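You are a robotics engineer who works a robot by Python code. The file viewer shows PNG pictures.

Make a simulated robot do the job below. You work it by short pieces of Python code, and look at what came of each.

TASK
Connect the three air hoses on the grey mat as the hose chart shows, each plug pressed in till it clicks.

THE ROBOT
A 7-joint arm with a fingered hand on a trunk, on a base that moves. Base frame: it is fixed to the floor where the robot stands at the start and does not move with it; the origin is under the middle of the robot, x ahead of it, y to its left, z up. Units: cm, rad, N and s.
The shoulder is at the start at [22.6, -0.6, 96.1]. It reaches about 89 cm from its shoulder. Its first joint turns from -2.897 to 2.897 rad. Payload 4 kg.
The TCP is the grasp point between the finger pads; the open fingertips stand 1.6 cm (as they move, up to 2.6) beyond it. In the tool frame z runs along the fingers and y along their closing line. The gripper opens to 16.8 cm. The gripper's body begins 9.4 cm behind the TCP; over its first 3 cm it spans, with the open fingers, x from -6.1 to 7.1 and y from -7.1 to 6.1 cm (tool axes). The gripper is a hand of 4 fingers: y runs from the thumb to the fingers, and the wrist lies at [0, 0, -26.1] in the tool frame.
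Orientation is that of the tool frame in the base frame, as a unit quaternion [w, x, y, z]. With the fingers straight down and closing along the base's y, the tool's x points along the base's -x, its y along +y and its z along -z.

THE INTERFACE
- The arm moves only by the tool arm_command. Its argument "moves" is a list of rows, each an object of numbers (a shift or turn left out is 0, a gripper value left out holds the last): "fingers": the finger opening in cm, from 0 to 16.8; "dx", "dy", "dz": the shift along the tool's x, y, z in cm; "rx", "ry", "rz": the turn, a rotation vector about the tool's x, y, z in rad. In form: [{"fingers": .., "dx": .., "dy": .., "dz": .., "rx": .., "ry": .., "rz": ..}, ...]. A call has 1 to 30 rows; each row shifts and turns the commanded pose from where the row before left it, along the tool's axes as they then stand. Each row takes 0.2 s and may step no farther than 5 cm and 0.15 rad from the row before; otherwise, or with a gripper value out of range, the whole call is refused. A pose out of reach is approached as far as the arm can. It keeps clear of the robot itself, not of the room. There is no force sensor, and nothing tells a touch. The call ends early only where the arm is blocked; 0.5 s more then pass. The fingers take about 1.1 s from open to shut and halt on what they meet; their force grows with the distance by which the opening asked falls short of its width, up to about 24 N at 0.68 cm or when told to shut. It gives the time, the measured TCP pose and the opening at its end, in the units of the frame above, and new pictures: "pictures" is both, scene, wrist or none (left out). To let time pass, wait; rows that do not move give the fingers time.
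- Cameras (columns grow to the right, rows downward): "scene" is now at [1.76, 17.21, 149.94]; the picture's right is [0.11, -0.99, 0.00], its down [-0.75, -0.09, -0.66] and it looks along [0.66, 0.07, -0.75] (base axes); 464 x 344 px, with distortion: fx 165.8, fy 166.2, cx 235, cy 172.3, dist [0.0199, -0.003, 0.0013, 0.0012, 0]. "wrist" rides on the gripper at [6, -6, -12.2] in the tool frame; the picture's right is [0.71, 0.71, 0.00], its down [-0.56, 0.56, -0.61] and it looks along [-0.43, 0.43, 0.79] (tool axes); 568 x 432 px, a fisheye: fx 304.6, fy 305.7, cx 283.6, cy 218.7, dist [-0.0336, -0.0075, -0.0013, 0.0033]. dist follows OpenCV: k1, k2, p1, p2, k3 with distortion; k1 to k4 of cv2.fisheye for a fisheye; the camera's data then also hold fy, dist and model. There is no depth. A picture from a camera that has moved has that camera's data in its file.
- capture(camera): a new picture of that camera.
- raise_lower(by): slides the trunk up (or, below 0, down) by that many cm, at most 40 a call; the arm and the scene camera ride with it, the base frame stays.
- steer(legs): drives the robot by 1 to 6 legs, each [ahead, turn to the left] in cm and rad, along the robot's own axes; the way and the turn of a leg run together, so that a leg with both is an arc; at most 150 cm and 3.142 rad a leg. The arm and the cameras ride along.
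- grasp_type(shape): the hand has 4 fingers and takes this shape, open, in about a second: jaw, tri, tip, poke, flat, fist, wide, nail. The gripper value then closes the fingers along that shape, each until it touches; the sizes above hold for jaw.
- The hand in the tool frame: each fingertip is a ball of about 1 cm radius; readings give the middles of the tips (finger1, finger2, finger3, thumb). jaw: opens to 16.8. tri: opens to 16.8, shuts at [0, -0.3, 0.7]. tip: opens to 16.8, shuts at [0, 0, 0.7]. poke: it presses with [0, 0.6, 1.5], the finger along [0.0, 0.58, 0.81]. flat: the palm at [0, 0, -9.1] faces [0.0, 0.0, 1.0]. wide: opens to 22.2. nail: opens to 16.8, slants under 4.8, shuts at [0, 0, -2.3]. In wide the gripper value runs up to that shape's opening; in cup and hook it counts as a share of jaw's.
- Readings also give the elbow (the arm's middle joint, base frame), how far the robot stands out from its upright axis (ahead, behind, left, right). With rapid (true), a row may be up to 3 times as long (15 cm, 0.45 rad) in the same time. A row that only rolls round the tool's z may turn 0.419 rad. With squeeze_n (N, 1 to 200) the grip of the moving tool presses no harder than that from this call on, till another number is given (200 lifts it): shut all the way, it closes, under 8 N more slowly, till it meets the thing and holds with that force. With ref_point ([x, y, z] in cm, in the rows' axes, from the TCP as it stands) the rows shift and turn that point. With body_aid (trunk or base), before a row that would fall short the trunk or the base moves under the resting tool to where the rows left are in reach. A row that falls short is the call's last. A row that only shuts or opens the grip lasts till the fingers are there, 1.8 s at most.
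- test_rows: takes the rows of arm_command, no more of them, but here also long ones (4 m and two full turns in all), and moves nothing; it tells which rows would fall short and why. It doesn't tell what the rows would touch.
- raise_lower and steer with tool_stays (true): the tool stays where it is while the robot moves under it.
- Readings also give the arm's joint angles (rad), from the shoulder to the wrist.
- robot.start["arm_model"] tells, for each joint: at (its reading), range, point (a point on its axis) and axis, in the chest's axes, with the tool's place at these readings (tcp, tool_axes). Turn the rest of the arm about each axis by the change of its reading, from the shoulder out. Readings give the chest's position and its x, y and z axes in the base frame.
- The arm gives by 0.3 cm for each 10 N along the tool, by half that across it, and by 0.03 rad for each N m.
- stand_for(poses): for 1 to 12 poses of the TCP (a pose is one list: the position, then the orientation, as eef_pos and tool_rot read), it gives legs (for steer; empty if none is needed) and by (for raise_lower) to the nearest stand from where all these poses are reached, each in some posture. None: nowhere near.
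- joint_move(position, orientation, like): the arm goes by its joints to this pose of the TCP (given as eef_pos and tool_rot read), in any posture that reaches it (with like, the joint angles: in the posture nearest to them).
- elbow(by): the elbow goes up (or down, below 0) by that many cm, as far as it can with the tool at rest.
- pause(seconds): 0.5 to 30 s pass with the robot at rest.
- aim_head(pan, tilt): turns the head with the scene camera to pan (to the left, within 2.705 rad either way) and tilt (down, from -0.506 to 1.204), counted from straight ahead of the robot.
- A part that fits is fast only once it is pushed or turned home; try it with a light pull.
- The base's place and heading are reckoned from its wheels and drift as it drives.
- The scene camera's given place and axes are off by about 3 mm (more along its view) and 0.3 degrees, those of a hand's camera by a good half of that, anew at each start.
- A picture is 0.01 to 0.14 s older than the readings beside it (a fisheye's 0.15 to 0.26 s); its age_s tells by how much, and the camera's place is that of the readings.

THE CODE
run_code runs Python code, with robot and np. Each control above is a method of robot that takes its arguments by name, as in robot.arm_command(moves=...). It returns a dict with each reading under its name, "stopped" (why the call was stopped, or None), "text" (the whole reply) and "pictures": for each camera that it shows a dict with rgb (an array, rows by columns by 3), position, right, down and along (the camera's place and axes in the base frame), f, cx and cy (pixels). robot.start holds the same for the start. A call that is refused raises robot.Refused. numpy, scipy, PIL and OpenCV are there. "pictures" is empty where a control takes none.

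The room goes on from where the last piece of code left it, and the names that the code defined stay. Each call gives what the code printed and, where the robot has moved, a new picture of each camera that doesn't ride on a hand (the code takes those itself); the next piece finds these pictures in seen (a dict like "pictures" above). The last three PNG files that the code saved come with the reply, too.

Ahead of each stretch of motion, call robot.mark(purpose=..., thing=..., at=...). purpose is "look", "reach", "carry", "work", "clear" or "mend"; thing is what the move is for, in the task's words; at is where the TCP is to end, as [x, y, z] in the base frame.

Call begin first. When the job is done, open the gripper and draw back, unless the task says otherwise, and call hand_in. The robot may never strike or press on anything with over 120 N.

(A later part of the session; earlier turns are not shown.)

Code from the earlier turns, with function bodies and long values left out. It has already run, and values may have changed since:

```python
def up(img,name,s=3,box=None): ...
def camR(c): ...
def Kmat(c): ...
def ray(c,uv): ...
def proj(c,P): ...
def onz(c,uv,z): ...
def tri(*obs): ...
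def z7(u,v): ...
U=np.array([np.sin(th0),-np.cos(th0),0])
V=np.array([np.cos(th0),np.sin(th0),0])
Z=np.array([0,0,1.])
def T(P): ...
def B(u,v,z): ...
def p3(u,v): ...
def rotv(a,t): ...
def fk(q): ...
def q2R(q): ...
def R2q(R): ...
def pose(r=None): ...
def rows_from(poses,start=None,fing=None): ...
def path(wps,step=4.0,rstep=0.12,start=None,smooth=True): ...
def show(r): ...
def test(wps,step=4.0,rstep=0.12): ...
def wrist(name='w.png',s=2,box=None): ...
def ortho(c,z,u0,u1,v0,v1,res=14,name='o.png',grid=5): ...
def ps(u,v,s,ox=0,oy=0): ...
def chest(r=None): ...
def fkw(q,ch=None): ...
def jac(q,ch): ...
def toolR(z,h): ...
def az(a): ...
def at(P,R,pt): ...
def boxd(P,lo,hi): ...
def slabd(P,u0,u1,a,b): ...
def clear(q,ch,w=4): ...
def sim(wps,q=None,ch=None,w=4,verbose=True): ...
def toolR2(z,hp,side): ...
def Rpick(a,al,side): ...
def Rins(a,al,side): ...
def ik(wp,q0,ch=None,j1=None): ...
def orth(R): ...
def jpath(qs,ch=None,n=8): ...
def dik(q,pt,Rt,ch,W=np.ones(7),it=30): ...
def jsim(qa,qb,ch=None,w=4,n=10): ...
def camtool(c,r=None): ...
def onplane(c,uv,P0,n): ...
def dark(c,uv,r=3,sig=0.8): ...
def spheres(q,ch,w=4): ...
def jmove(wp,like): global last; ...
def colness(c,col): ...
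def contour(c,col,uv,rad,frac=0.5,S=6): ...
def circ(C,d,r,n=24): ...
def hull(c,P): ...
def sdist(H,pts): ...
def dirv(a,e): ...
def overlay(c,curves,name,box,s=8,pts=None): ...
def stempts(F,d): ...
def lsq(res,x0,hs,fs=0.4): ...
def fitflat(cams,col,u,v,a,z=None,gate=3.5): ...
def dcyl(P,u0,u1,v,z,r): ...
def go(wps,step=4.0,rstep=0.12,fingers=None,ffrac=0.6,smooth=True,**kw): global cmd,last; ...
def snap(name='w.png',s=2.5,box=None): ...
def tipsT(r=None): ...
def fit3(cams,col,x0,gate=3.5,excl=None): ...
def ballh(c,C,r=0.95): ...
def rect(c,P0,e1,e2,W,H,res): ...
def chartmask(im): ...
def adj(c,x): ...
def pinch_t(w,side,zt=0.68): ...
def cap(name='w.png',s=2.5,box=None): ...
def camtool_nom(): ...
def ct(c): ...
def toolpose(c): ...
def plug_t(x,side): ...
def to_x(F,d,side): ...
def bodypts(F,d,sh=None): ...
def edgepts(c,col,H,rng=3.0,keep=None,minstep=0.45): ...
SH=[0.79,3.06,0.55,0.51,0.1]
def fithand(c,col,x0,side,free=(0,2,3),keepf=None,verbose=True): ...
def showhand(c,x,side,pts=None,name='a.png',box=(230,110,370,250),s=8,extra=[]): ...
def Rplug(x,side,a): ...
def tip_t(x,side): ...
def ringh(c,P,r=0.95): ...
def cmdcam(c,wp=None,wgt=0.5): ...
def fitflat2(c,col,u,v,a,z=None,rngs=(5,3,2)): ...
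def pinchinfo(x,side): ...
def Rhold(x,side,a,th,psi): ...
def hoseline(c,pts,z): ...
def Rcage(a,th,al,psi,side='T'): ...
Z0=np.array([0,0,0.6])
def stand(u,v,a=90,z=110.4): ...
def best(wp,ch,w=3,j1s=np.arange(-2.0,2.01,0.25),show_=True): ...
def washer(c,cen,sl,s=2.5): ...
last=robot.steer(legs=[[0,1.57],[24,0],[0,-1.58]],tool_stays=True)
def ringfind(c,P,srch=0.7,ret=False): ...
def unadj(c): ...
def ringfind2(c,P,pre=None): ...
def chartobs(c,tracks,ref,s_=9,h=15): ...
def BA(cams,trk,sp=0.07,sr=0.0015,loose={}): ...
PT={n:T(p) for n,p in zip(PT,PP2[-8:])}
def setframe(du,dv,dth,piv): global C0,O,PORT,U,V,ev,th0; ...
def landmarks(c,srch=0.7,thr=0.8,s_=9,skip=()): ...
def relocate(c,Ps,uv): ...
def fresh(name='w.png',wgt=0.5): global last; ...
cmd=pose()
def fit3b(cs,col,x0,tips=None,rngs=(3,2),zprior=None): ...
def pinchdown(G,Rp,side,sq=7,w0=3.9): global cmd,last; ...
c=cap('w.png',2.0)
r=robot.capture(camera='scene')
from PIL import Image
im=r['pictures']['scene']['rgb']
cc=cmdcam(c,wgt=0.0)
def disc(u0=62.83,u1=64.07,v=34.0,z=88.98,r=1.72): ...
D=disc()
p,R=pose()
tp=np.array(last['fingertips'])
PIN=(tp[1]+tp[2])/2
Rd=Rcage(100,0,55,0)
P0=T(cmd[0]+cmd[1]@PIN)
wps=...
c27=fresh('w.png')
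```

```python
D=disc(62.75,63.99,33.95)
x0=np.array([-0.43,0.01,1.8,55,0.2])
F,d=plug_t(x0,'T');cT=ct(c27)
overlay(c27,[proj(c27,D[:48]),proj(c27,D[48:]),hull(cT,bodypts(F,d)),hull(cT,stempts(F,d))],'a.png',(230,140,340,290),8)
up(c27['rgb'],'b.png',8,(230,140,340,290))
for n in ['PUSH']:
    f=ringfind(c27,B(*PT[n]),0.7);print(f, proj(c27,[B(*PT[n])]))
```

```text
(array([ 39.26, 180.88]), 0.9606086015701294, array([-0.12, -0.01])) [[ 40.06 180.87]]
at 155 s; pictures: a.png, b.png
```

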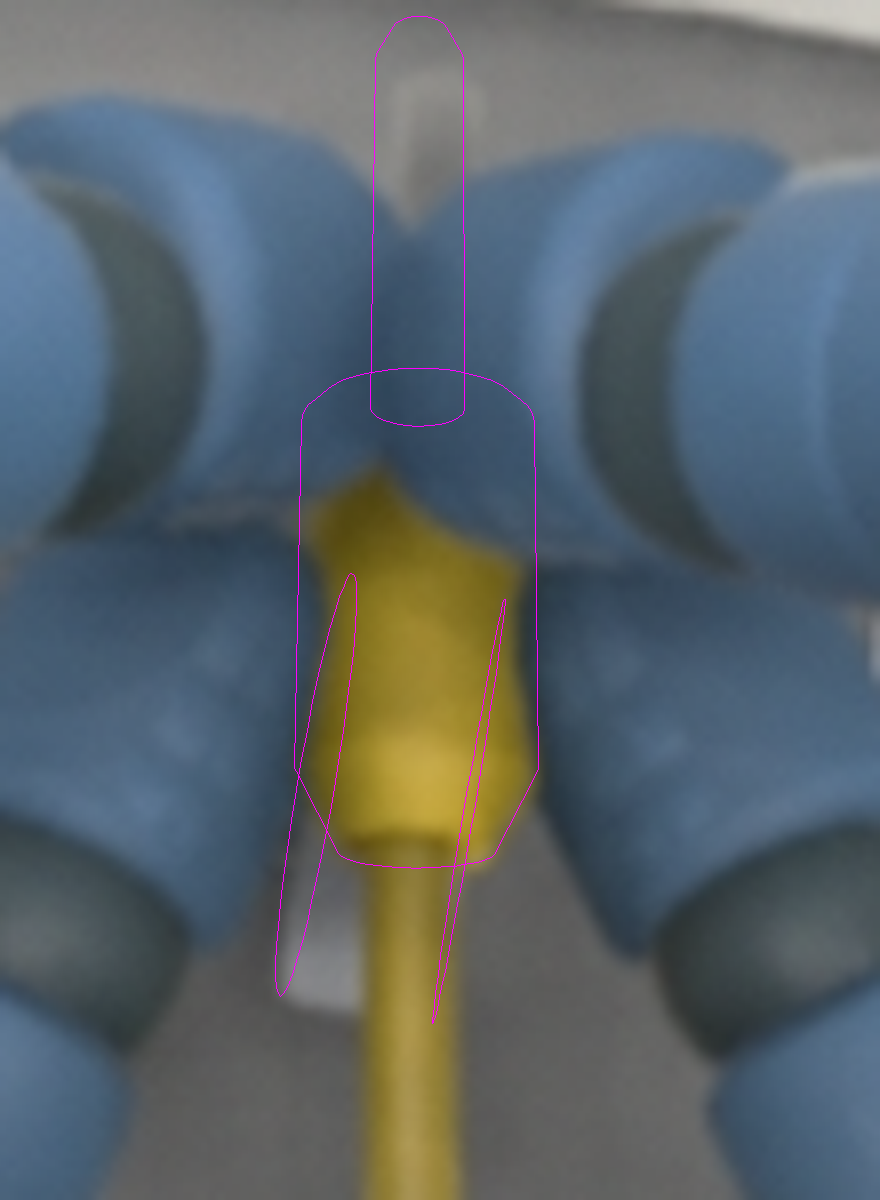

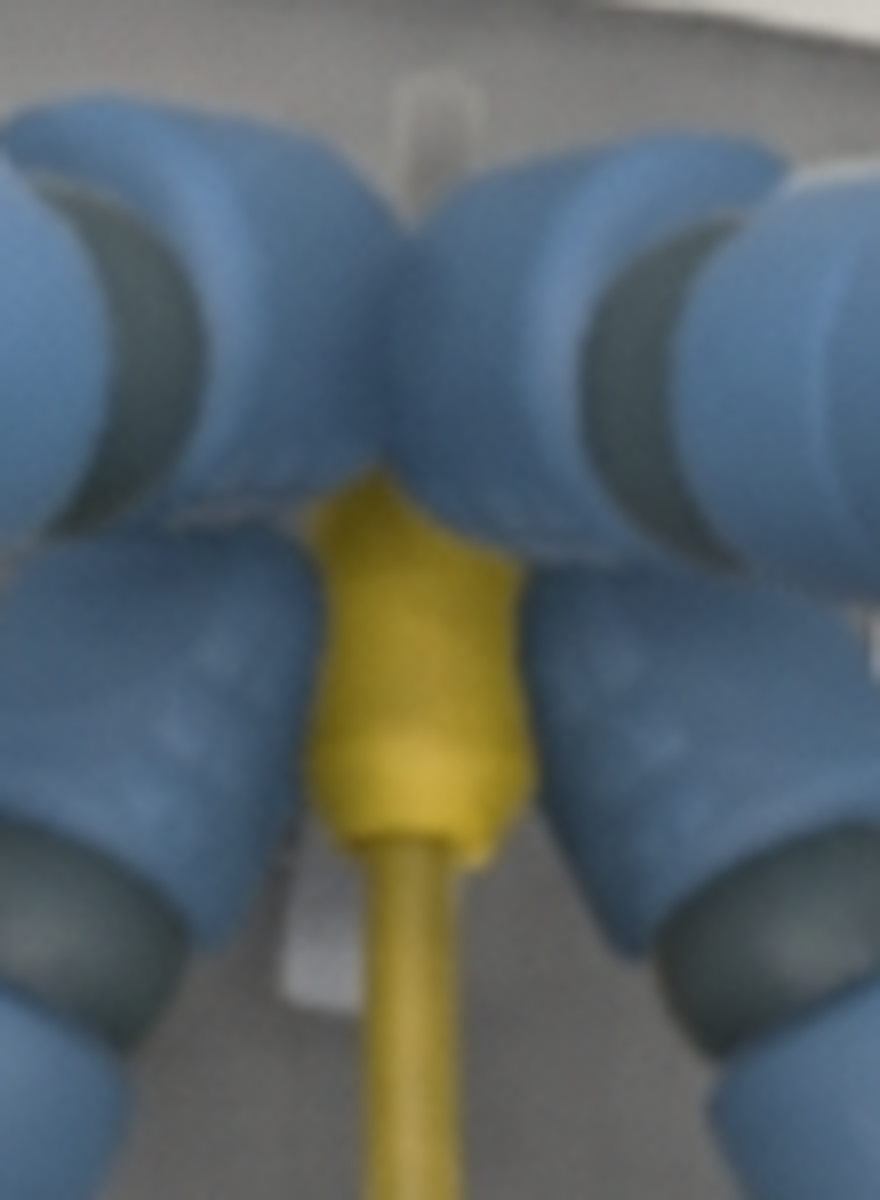

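```python
wps=[at(B(63.43,34.45,91.5),Rd,PIN),at(B(63.43,34.4,90.55),Rd,PIN)]
robot.mark(purpose='work',thing='yellow hose, first plug (seat it in the fingers)',at=[float(x) for x in wps[-1][0]])
go(wps,step=0.5,rstep=0.08,squeeze_n=5)
c28=fresh('w.png')
print(last['fingertips'],tipsT())
up(c28['rgb'],'b.png',8,(230,140,340,290))
```

```text
t 156.1 stopped None tcp [77.76 28.35 92.73] T [63.29 34.69 92.73] w 2.12 q [1.031, -0.346, 0.543, 2.206, -0.686, -0.309, 1.56] elbowT [ 62.63   0.03 131.  ] trunk [-58.8, 0.2]
  errT [-0.06  0.07  0.58] [  1. -12.   0.] tips [[1.06, 0.0, 0.34], [-0.01, 2.07, 0.63], [-1.94, -0.02, 0.57], [-0.05, -1.38, 0.38]]
[[1.1, 0.0, 0.41], [-0.01, 2.07, 0.63], [-1.92, -0.07, 0.56], [-0.05, -1.38, 0.38]] [[63.91 35.59 93.13]
 [64.78 34.64 91.16]
 [61.95 34.17 91.32]
 [62.13 35.34 93.28]]
at 157 s; pictures: scene, w.png, b.png
```

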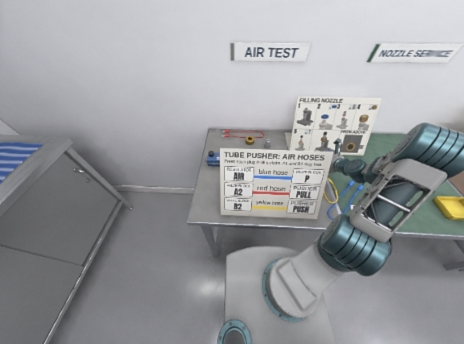

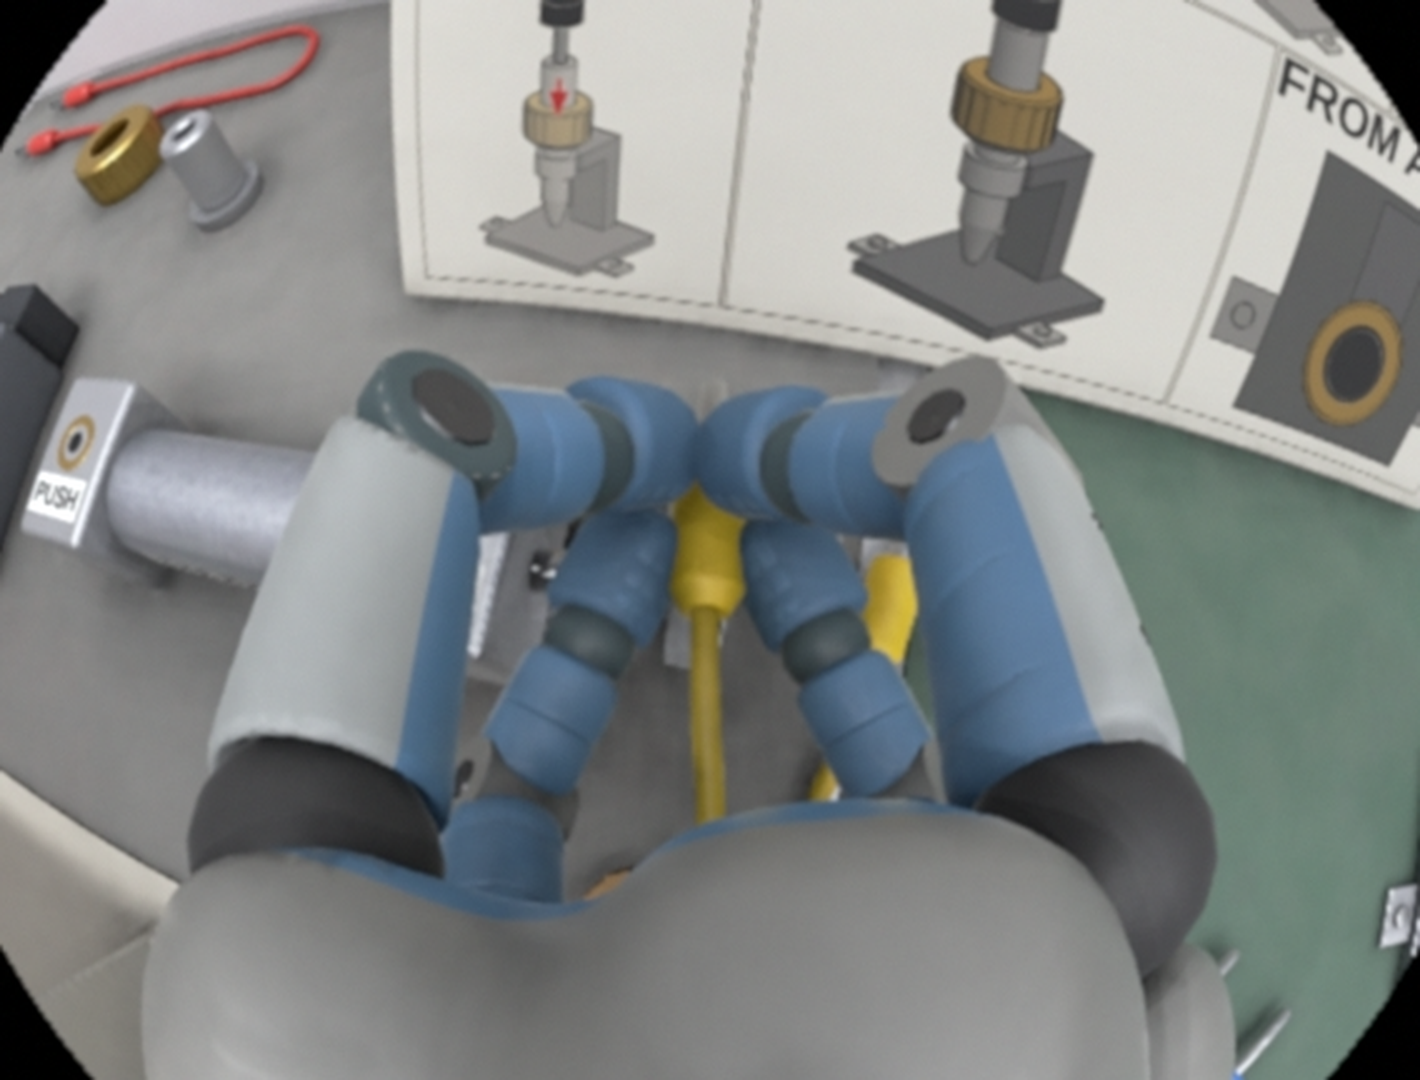

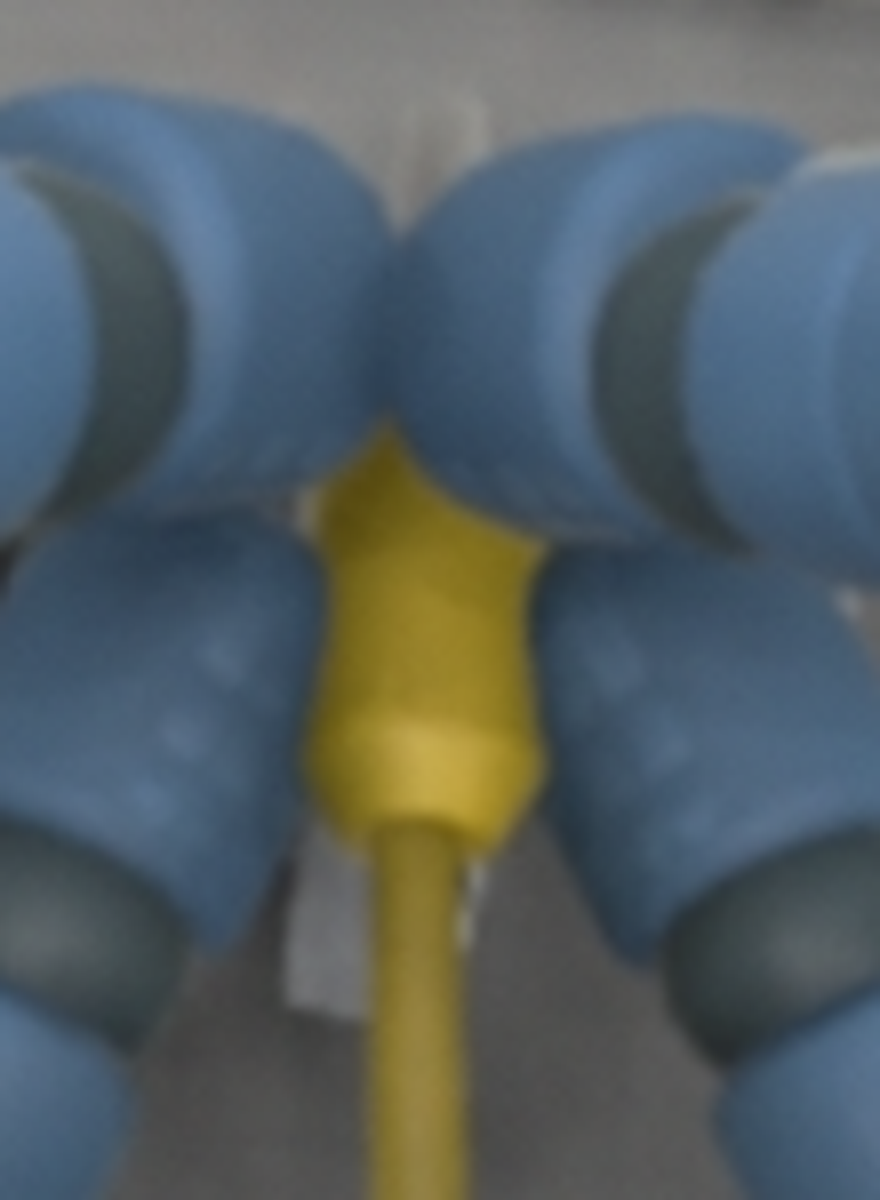

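```python
wp=at(B(63.45,34.52,90.58),Rd,PIN)
rows=rows_from([wp],start=cmd)+[dict(fingers=2.5),dict()]
last=robot.arm_command(moves=rows);cmd=wp;show(last)
c29=fresh('w.png')
print(last['fingertips'],tipsT(),T(pose()[0])-T(cmd[0]))
up(c29['rgb'],'b.png',8,(230,140,340,290))
```

```text
t 160.0 stopped None tcp [77.82 28.29 92.24] T [63.37 34.73 92.24] w 2.51 q [1.028, -0.344, 0.552, 2.204, -0.681, -0.309, 1.56] elbowT [ 62.52   0.15 131.04] trunk [-58.8, 0.2]
[[2.23, 0.06, 0.56], [-0.02, 2.24, 0.61], [-2.2, 0.0, 0.67], [0.01, -2.21, 0.7]] [[64.74 36.32 93.19]
 [65.   34.59 90.59]
 [61.91 34.12 90.59]
 [61.59 35.9  93.13]] [ 0.01 -0.02  0.07]
at 161 s; pictures: scene, w.png, b.png
```

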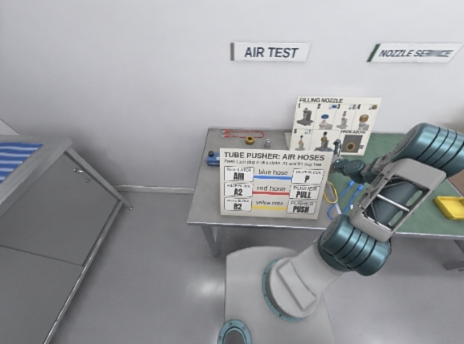

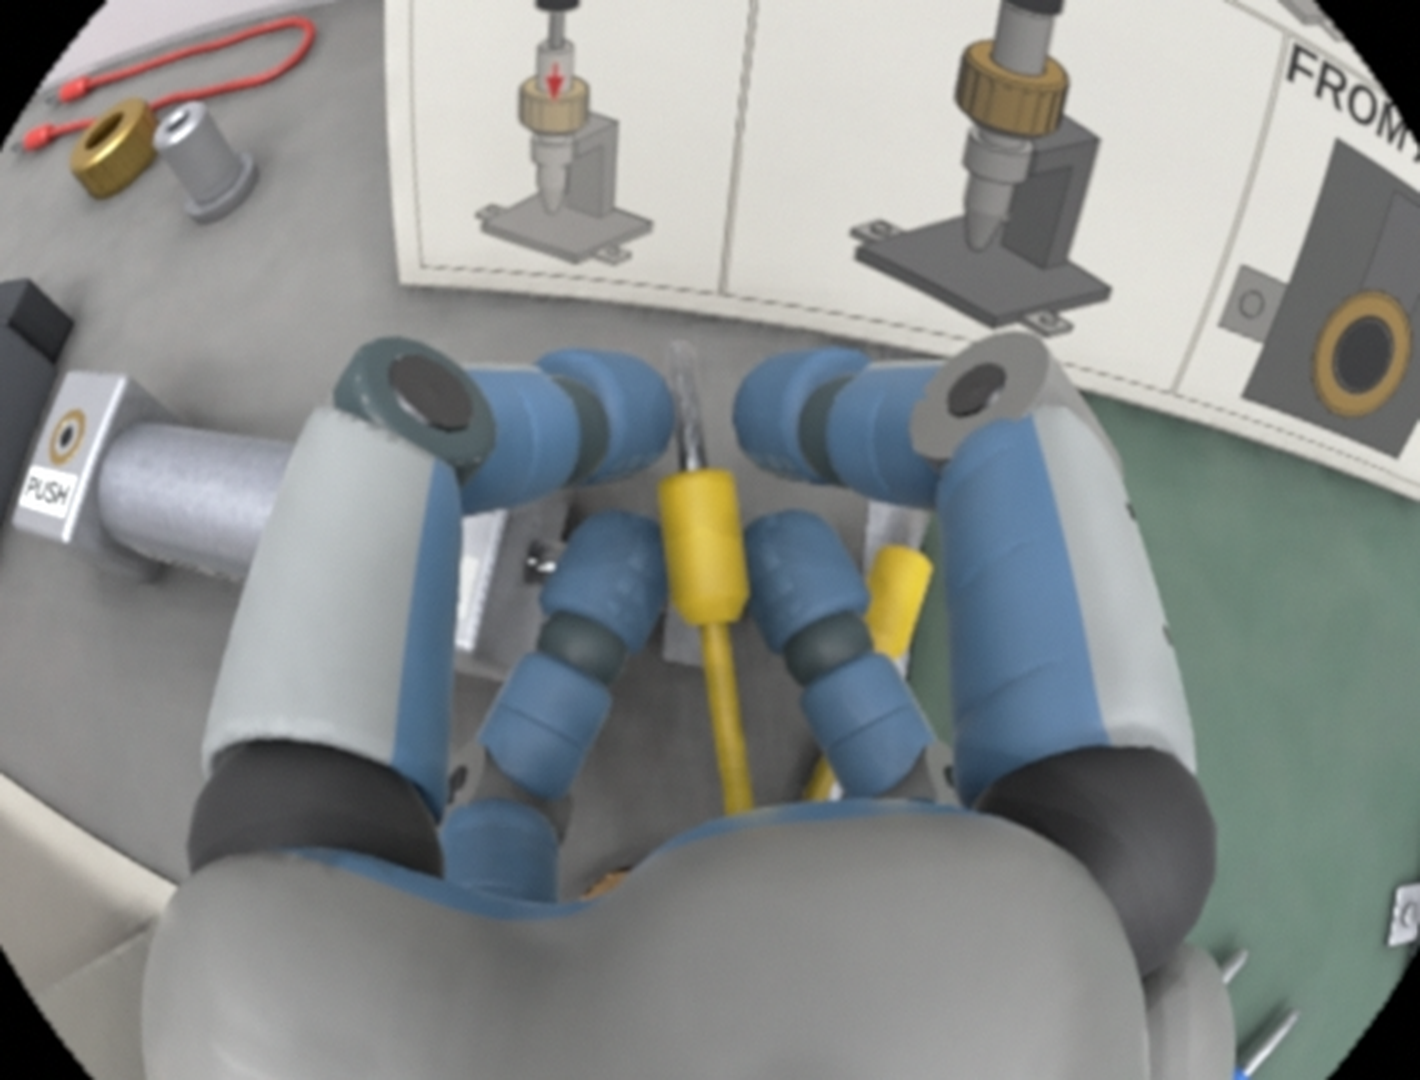

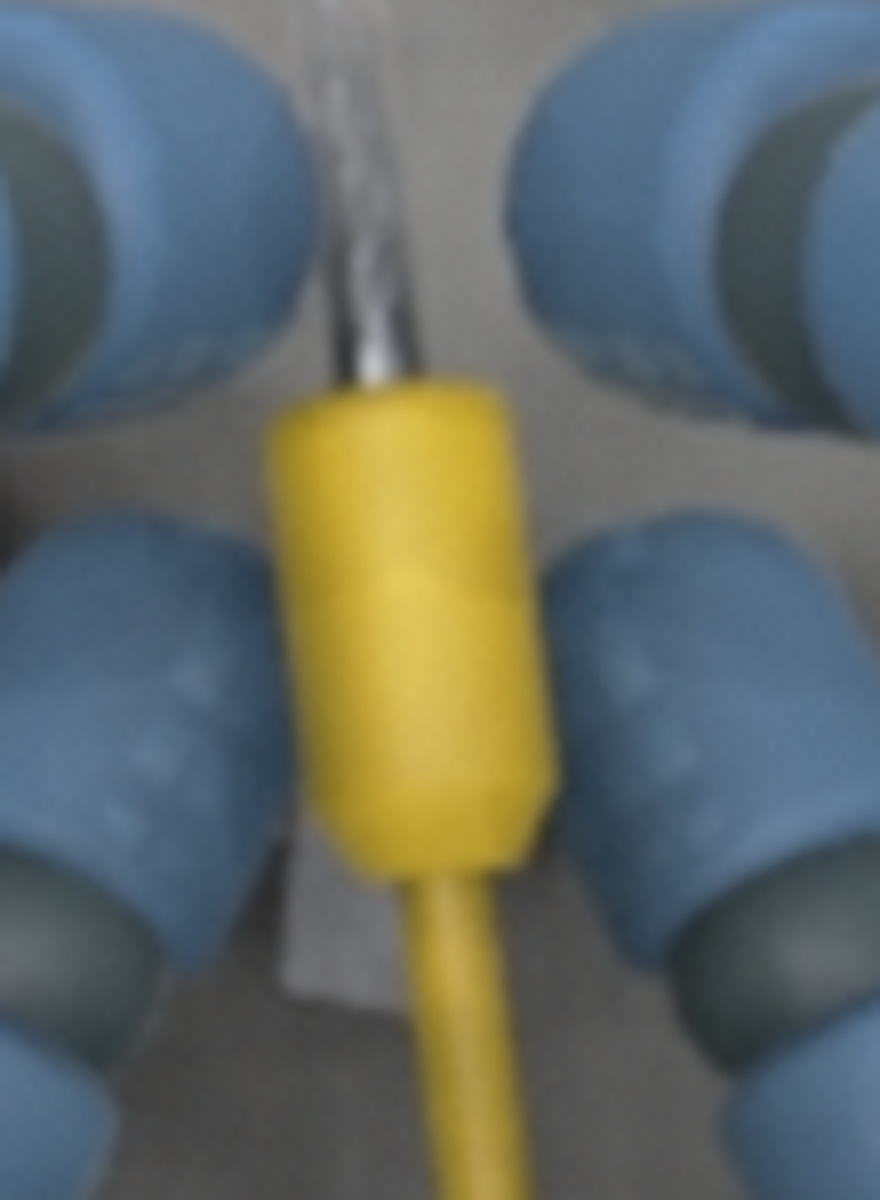

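```python
print(SH)
x,pts=fithand(c29,'y',[0.1,0.1,1.3,45,5],'T',free=(0,1,2,3,4),keepf=lambda p:p[1]<246)
showhand(c29,x,'T',pts,'a.png',(240,125,330,265),8)
F,d=plug_t(x,'T');p,R=pose();print('F',T(p+R@F),'dir',(R@d)@U,(R@d)@V,(R@d)[2]);pinchinfo(x,'T')
```

```text
[0.79, 3.06, 0.55, 0.51, 0.1]
hand fit [-0.16 -0.21  1.34 46.67 -7.19] res 0.11 144
F [63.   35.68 91.35] dir -0.29463142182947283 0.9444695608872795 0.14549767636678115
pinch behind the front 1.49, axis toward the hand 0.54, half gap 1.56
at 161 s; pictures: a.png
```

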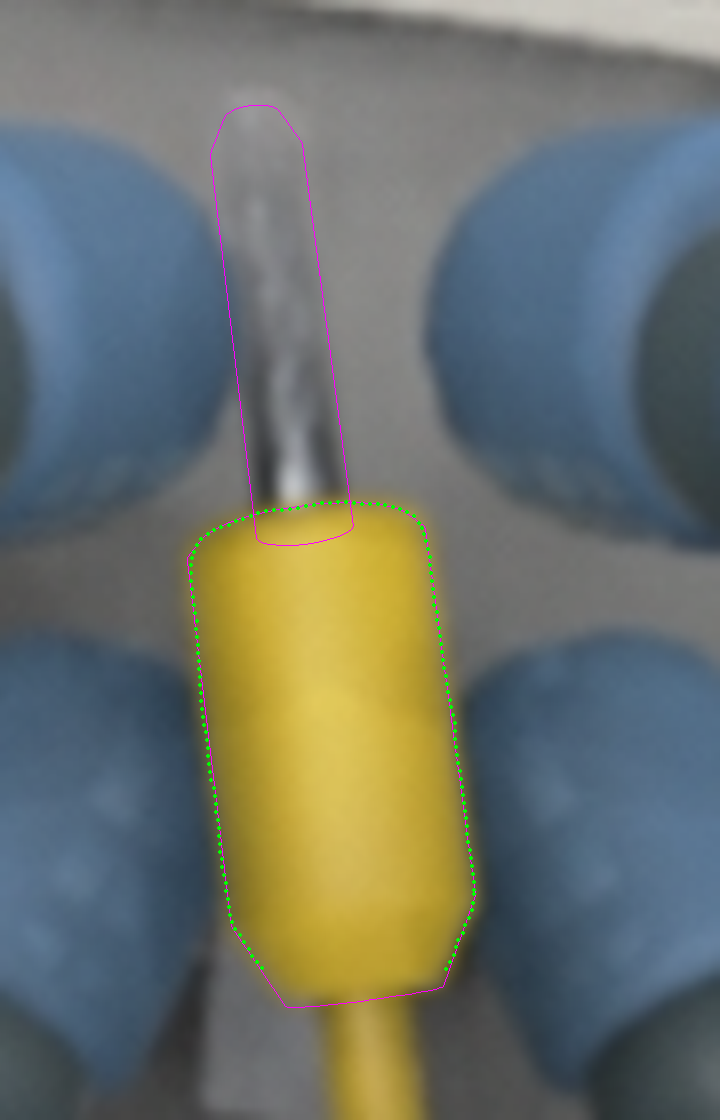

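```python
Fw=p+R@F;dw=R@d
Fw=Fw+0.15*Z
Rn=Rcage(106,-9,60,0)
ew=dirv(106,99)
G=Fw-1.7*dw+0.45*ew   # ring centre: 1.7 behind the front, a bit above the axis
wp=at(G,Rn,Z0)
for w_ in (2.6,):
    r_=w_/2+.95
    print([T(wp[0]+Rn@np.array(t)) for t in ([r_,0,.65],[0,r_,.65],[-r_,0,.65],[0,-r_,.65])])
sim([wp],w=3);print(T(G),T(Fw))
```

```text
[array([64.88, 35.03, 93.17]), array([65.2 , 33.94, 90.2 ]), array([62.14, 33.06, 90.2 ]), array([61.82, 34.16, 93.17])]
[63.68 33.46 91.91] q [ 1.23 -0.42  0.86  2.1  -1.07 -0.4   1.18] err 0.00 marg 0.36 [(0.5, 'pusher', 'dist'), (1.1, 'washer', 'prox'), (1.7, 'table', 'prox')] sh [ 54.08 -16.38]
[63.52 34.   91.7 ] [63.   35.68 91.5 ]
at 161 s; pictures: none, as the robot has not moved
```

```python
Rn=Rcage(105,-9,60,0)
G=B(63.38,34.0,92.05)
wp=at(G,Rn,Z0)
r_=2.35;print([T(wp[0]+Rn@np.array(t)) for t in ([r_,0,.65],[0,r_,.65],[-r_,0,.65],[0,-r_,.65])])
robot.mark(purpose='reach',thing='yellow hose, first plug',at=[float(x) for x in wp[0]])
ps_=path([wp],0.5,0.07,start=cmd);rows=rows_from(ps_,start=cmd,fing=[2.85]*len(ps_))
last=robot.arm_command(moves=rows);cmd=wp;show(last)
c30=fresh('w.png')
print(last['fingertips'],tipsT(),T(pose()[0])-T(cmd[0]))
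x_=to_x(Rn.T@(Fw-wp[0]),Rn.T@dw,'T');print(x_)
x,pts=fithand(c30,'y',x_,'T',free=(0,1,2,3,4),keepf=lambda p:True)
showhand(c30,x,'T',pts,'a.png',(240,115,330,265),8);pinchinfo(x,'T')
```

```text
[array([64.82, 35.05, 93.58]), array([65.13, 33.9 , 90.48]), array([61.92, 33.04, 90.48]), array([61.61, 34.19, 93.58])]
t 162.0 stopped None tcp [76.65 27.6  92.15] T [63.57 33.38 92.15] w 2.91 q [1.276, -0.506, 0.838, 2.103, -1.045, -0.445, 1.218] elbowT [ 68.65  -0.68 125.49] trunk [-58.8, 0.2]
[[2.4, 0.04, 0.54], [-0.02, 2.41, 0.58], [-2.25, -0.03, 0.67], [-0.05, -2.37, 0.68]] [[64.95 34.91 93.51]
 [65.21 33.76 90.34]
 [61.99 33.05 90.45]
 [61.6  34.15 93.44]] [ 0.04 -0.05 -0.12]
[ 0.1   0.07  2.4  60.63 -2.3 ]
hand fit [-0.01  0.02  2.71 57.87 -2.25] res 0.15 149
pinch behind the front 2.63, axis toward the hand 0.28, half gap 1.65
at 162 s; pictures: scene, w.png, a.png
```

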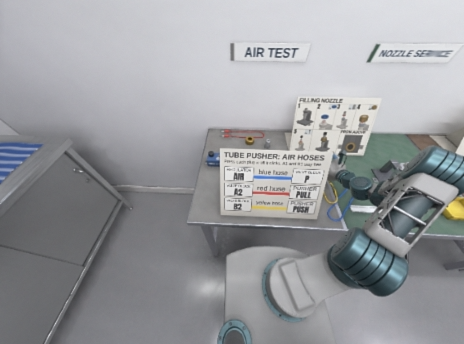

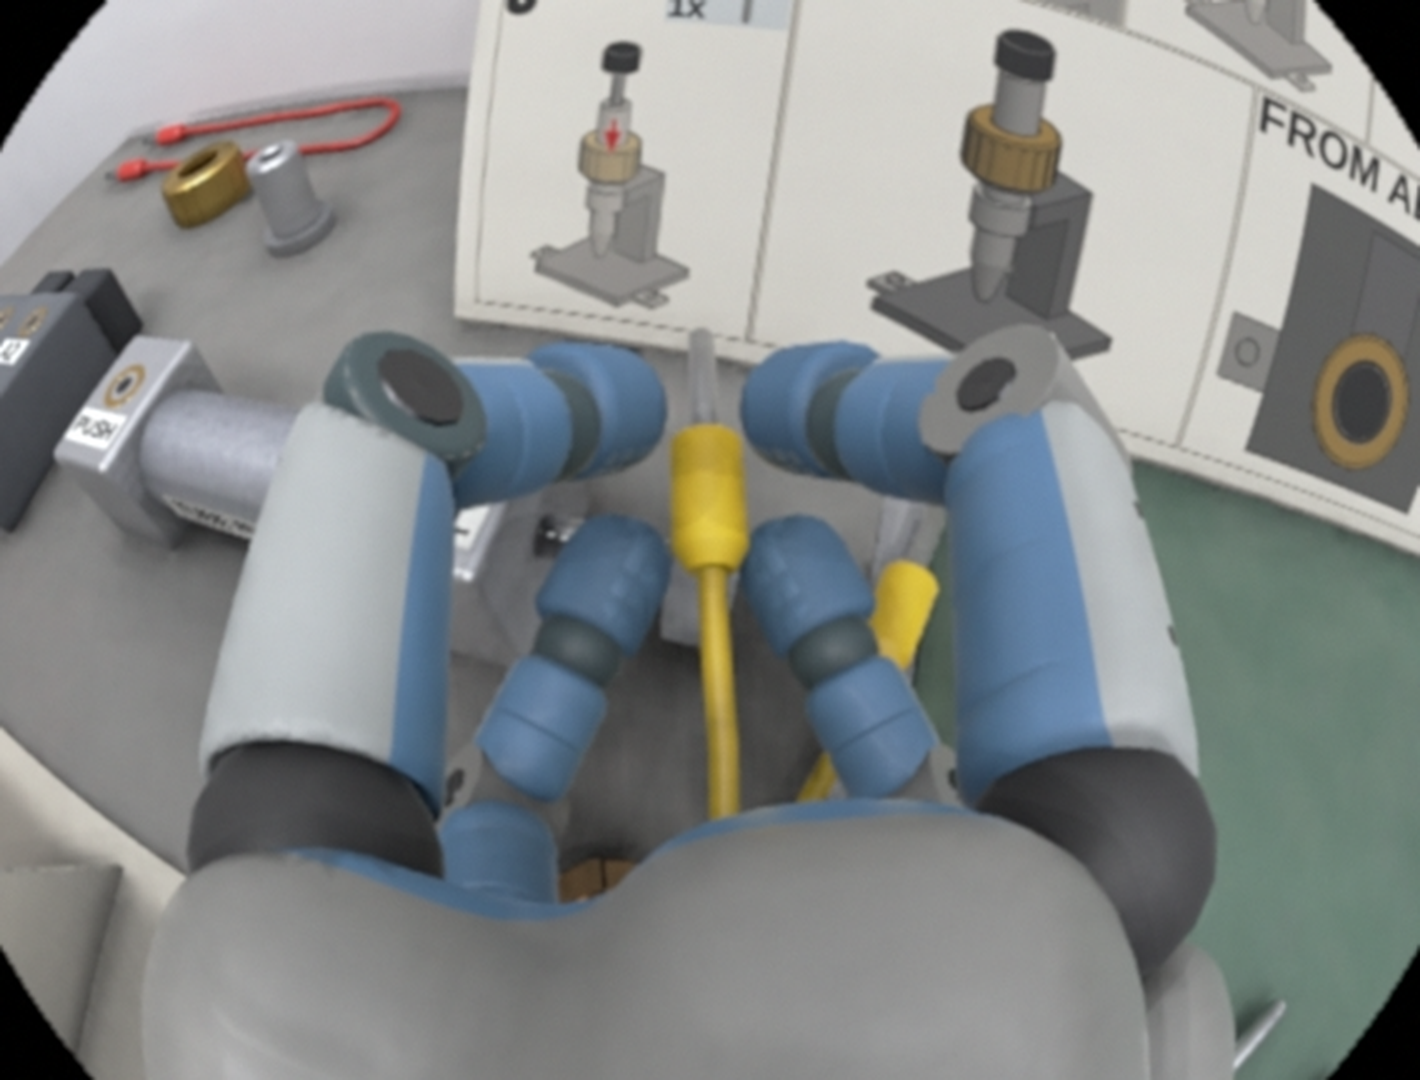

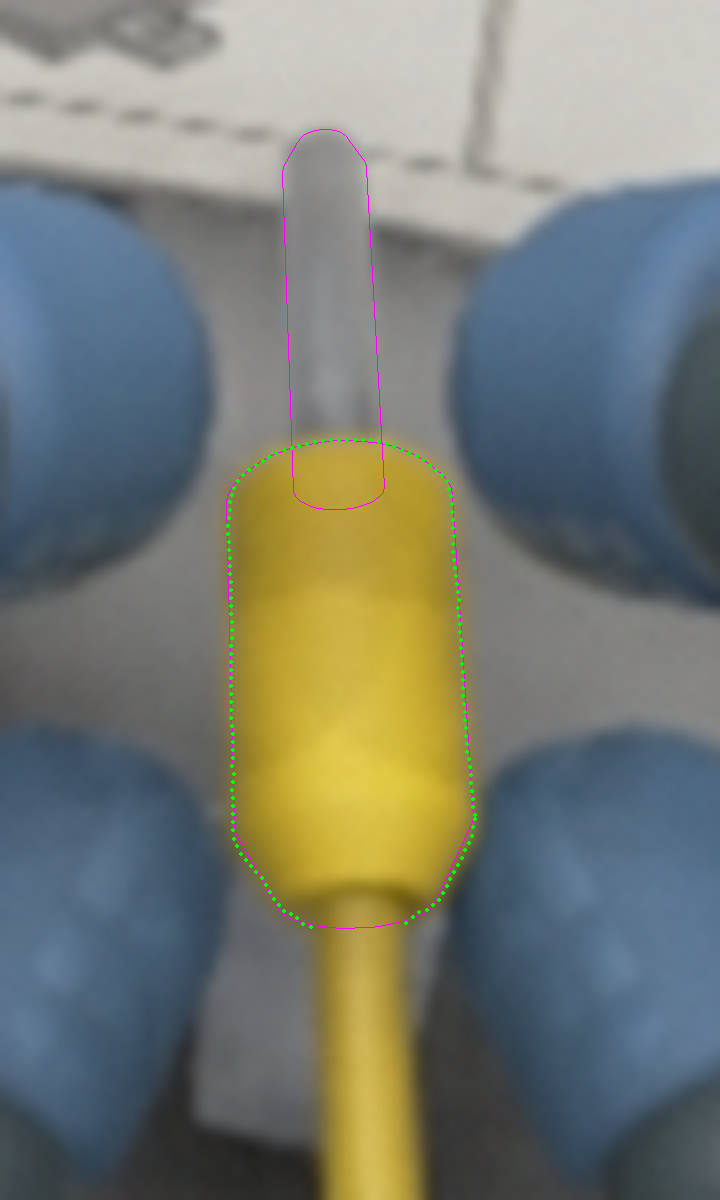

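```python
x30,pts30=x,pts
x29,pts29=fithand(c29,'y',[-0.16,-0.21,1.34,46.67,-7.19],'T',free=(0,1,2,3,4),keepf=lambda p:p[1]<246,verbose=False)
p,R=pose();F,d=plug_t(x30,'T');print(T(p+R@F),np.degrees(np.arcsin((R@d)[2])))
def res(y):
    F=B(*y[:3]);d=dirv(y[3],y[4]);sh=[y[5],y[6],0.55,0.51*y[5]/0.79,0.1]
    return np.r_[sdist(hull(c29,bodypts(F,d,sh)),pts29),sdist(hull(c30,bodypts(F,d,sh)),pts30)]
s_=lsq(res,np.array([63,35.7,91.4,107,8,0.79,3.06]),np.array([.01,.01,.01,.2,.2,.005,.01]));print(s_.x,np.std(s_.fun))
D=disc(62.78,64.02,33.95)
overlay(c30,[proj(c30,D[:48]),proj(c30,D[48:])],'a.png',(200,180,340,290),8)
```

```text
[62.93 35.85 91.17] 11.116945974447715
[ 63.03  35.48  91.82 107.2    7.65   0.76   2.97] 0.3005471628215639
at 162 s; pictures: a.png
```

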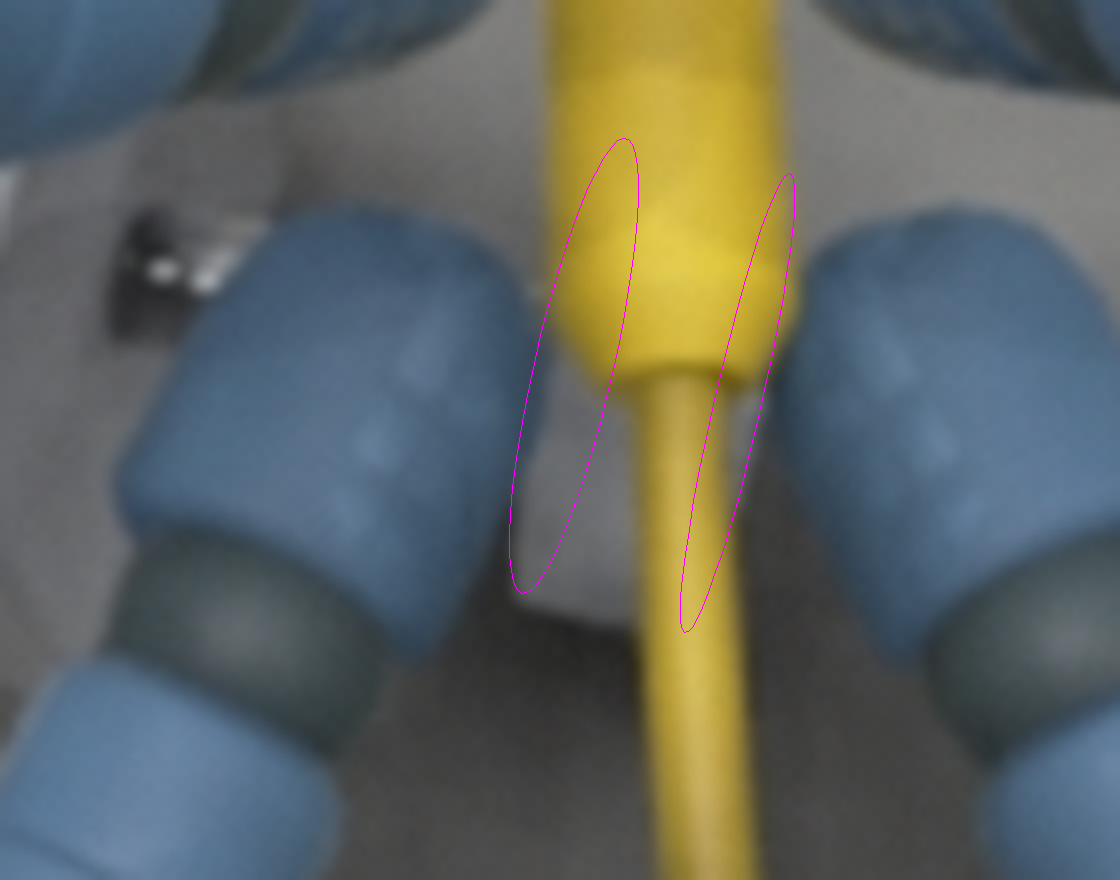

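```python
SH=[0.76,2.95,0.53,0.49,0.1]
LS=2.85
def stempts(F,d): return np.r_[circ(F,d,.305),circ(F+(LS-0.22)*d,d,.305),circ(F+LS*d,d,.19)]
def tip_t(x,side='T'): F,d=plug_t(x,side);return F+LS*d
wp1=(cmd[0]+0.2*Z,cmd[1]);wp2=(cmd[0]+2.5*Z,cmd[1])
robot.mark(purpose='carry',thing='yellow hose, first plug',at=[float(x) for x in wp2[0]])
rows=rows_from([wp1],start=cmd,fing=[2.4])+[dict(fingers=0.0)]
last=robot.arm_command(moves=rows,squeeze_n=10);cmd=wp1;print(last['fingertips'],last['gripper_width'])
go([wp2],step=0.8,squeeze_n=16)
c31=fresh('w.png')
print(last['fingertips'],last['gripper_width'])
up(c31['rgb'],'b.png',8,(230,115,340,265))
```

```text
[[1.09, 0.02, 0.85], [-0.02, 2.2, 0.64], [-2.05, 0.01, 0.66], [-0.04, -1.05, 0.82]] 0.44
t 165.6 stopped None tcp [76.64 27.75 94.77] T [63.42 33.43 94.77] w 0.46 q [1.265, -0.492, 0.742, 2.143, -1.025, -0.412, 1.272] elbowT [ 67.99  -1.82 127.37] trunk [-58.8, 0.2]
  errT [-0.1  -0.03  0.  ] [ 2.  2. -5.] tips [[1.0, 0.01, 0.73], [-0.01, 2.04, 0.63], [-1.9, 0.01, 0.63], [0.0, -0.82, 0.77]]
[[1.0, 0.01, 0.73], [-0.01, 2.04, 0.63], [-1.9, 0.01, 0.63], [0.0, -0.82, 0.77]] 0.46
at 166 s; pictures: scene, w.png, b.png
```

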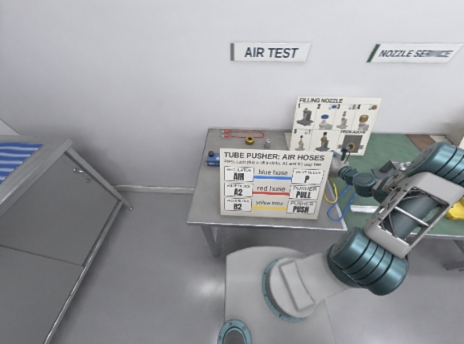

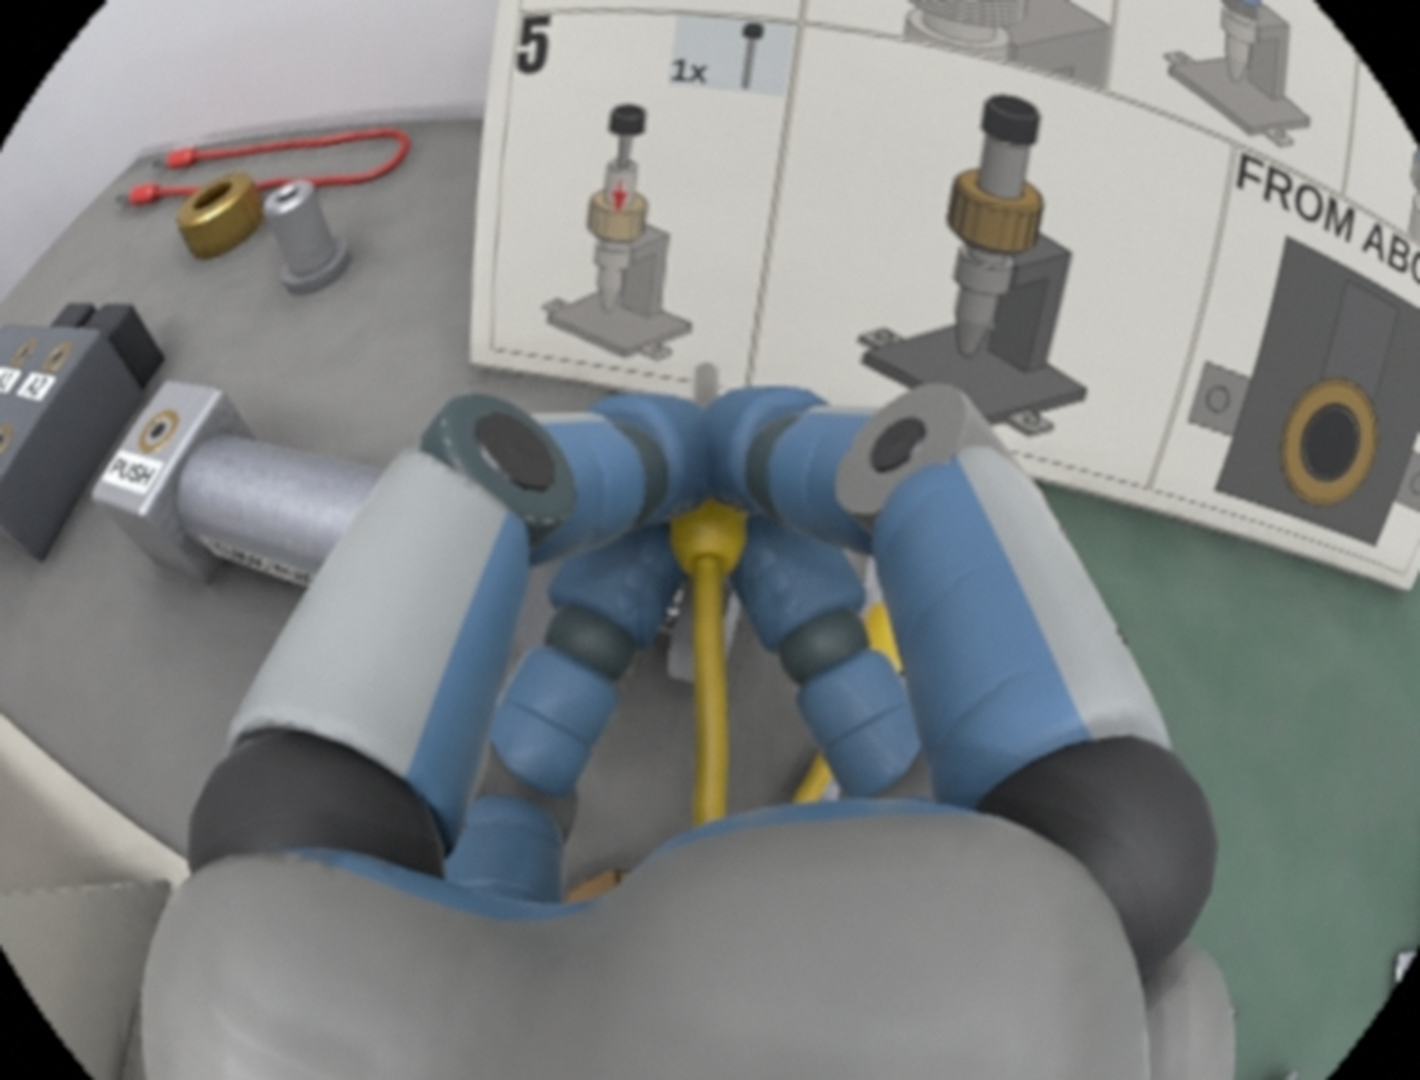

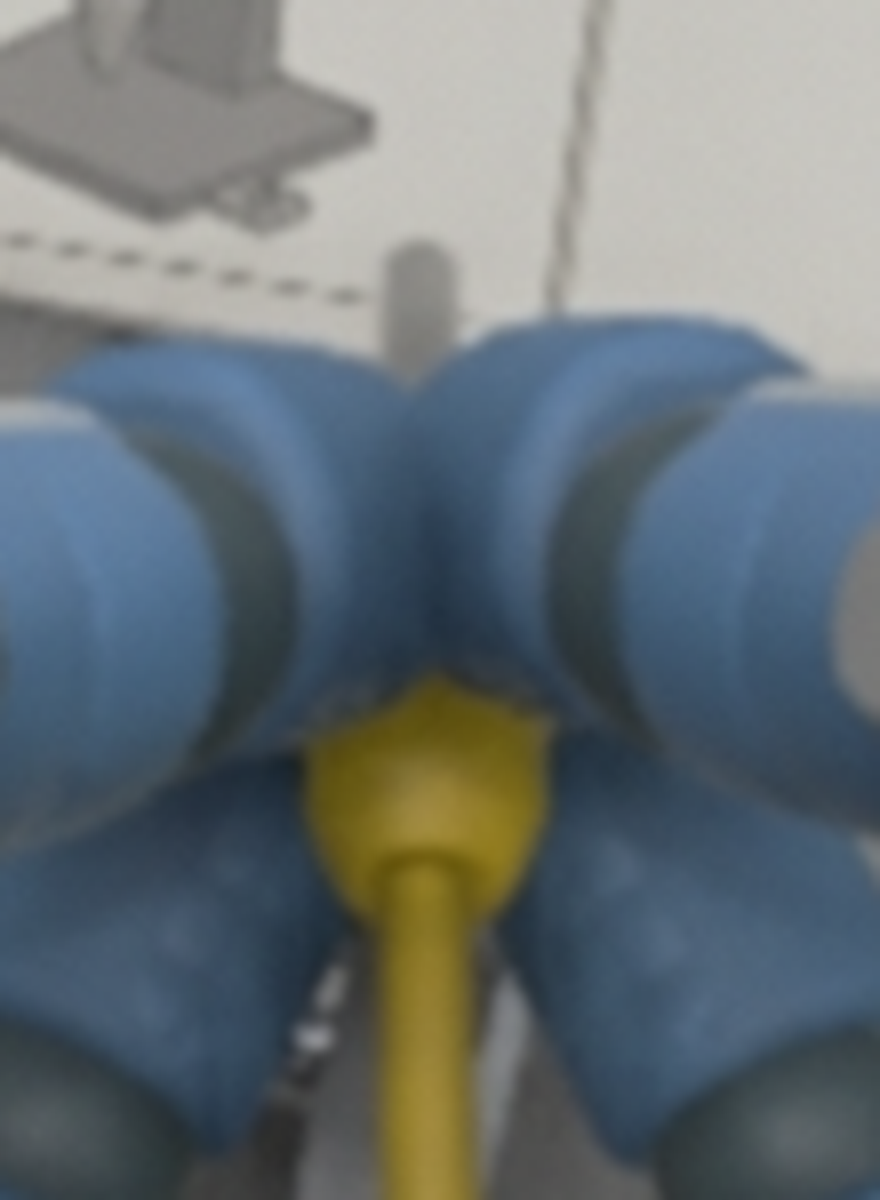

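```python
def stemtip(c,guess,box=5):
    pass
def cagefit(c,col,x0,tippx,side='T',wd=3.0,dc=1.5,show_=True,ymin=None):
    cT=ct(c);x=np.array(x0,float);tp=np.array(last['fingertips'])
    for rng in (3.0,2.0):
        F,d=plug_t(x,side);a,b=proj(cT,[F,F-2.2*d]);t=(b-a)/np.linalg.norm(b-a)
        pts=edgepts(cT,col,hull(cT,bodypts(F,d)),rng,lambda p:(p-b)@t>-3 if ymin is None else p[1]>ymin)
        def res(y):
            F,d=plug_t(y,side);dist=np.linalg.norm(np.cross(tp-F,d),axis=1)
            return np.r_[sdist(hull(cT,bodypts(F,d)),pts)*0.5,2*sdist(hull(cT,stempts(F,d)),np.array(tippx,float).reshape(-1,2)),wd*(dist-dc)]
        s_=lsq(res,x,np.array([.01,.01,.01,.2,.2]));x=s_.x
    F,d=plug_t(x,side);print('x',x,'dist',np.linalg.norm(np.cross(tp-F,d),axis=1),'behind front',(F-tp)@d,'tip',tip_t(x))
    if show_: showhand(c,x,side,np.r_[pts,np.array(tippx).reshape(-1,2)],'a.png',(240,125,330,265),8)
    return x
P_=lambda x,y:(230+x/8-.5,115+y/8-.5)
x31=cagefit(c31,'y',[-0.1,0,2.6,70,0],[P_(420,238),P_(383,320),P_(458,300)])
```

```text
x [-0.25  0.04  2.49 71.11 -0.64] dist [1.61 1.47 1.46 1.49] behind front [1.36 2.16 2.1  1.35] tip [ 0.48 -0.47  5.18]
at 166 s; pictures: a.png
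```

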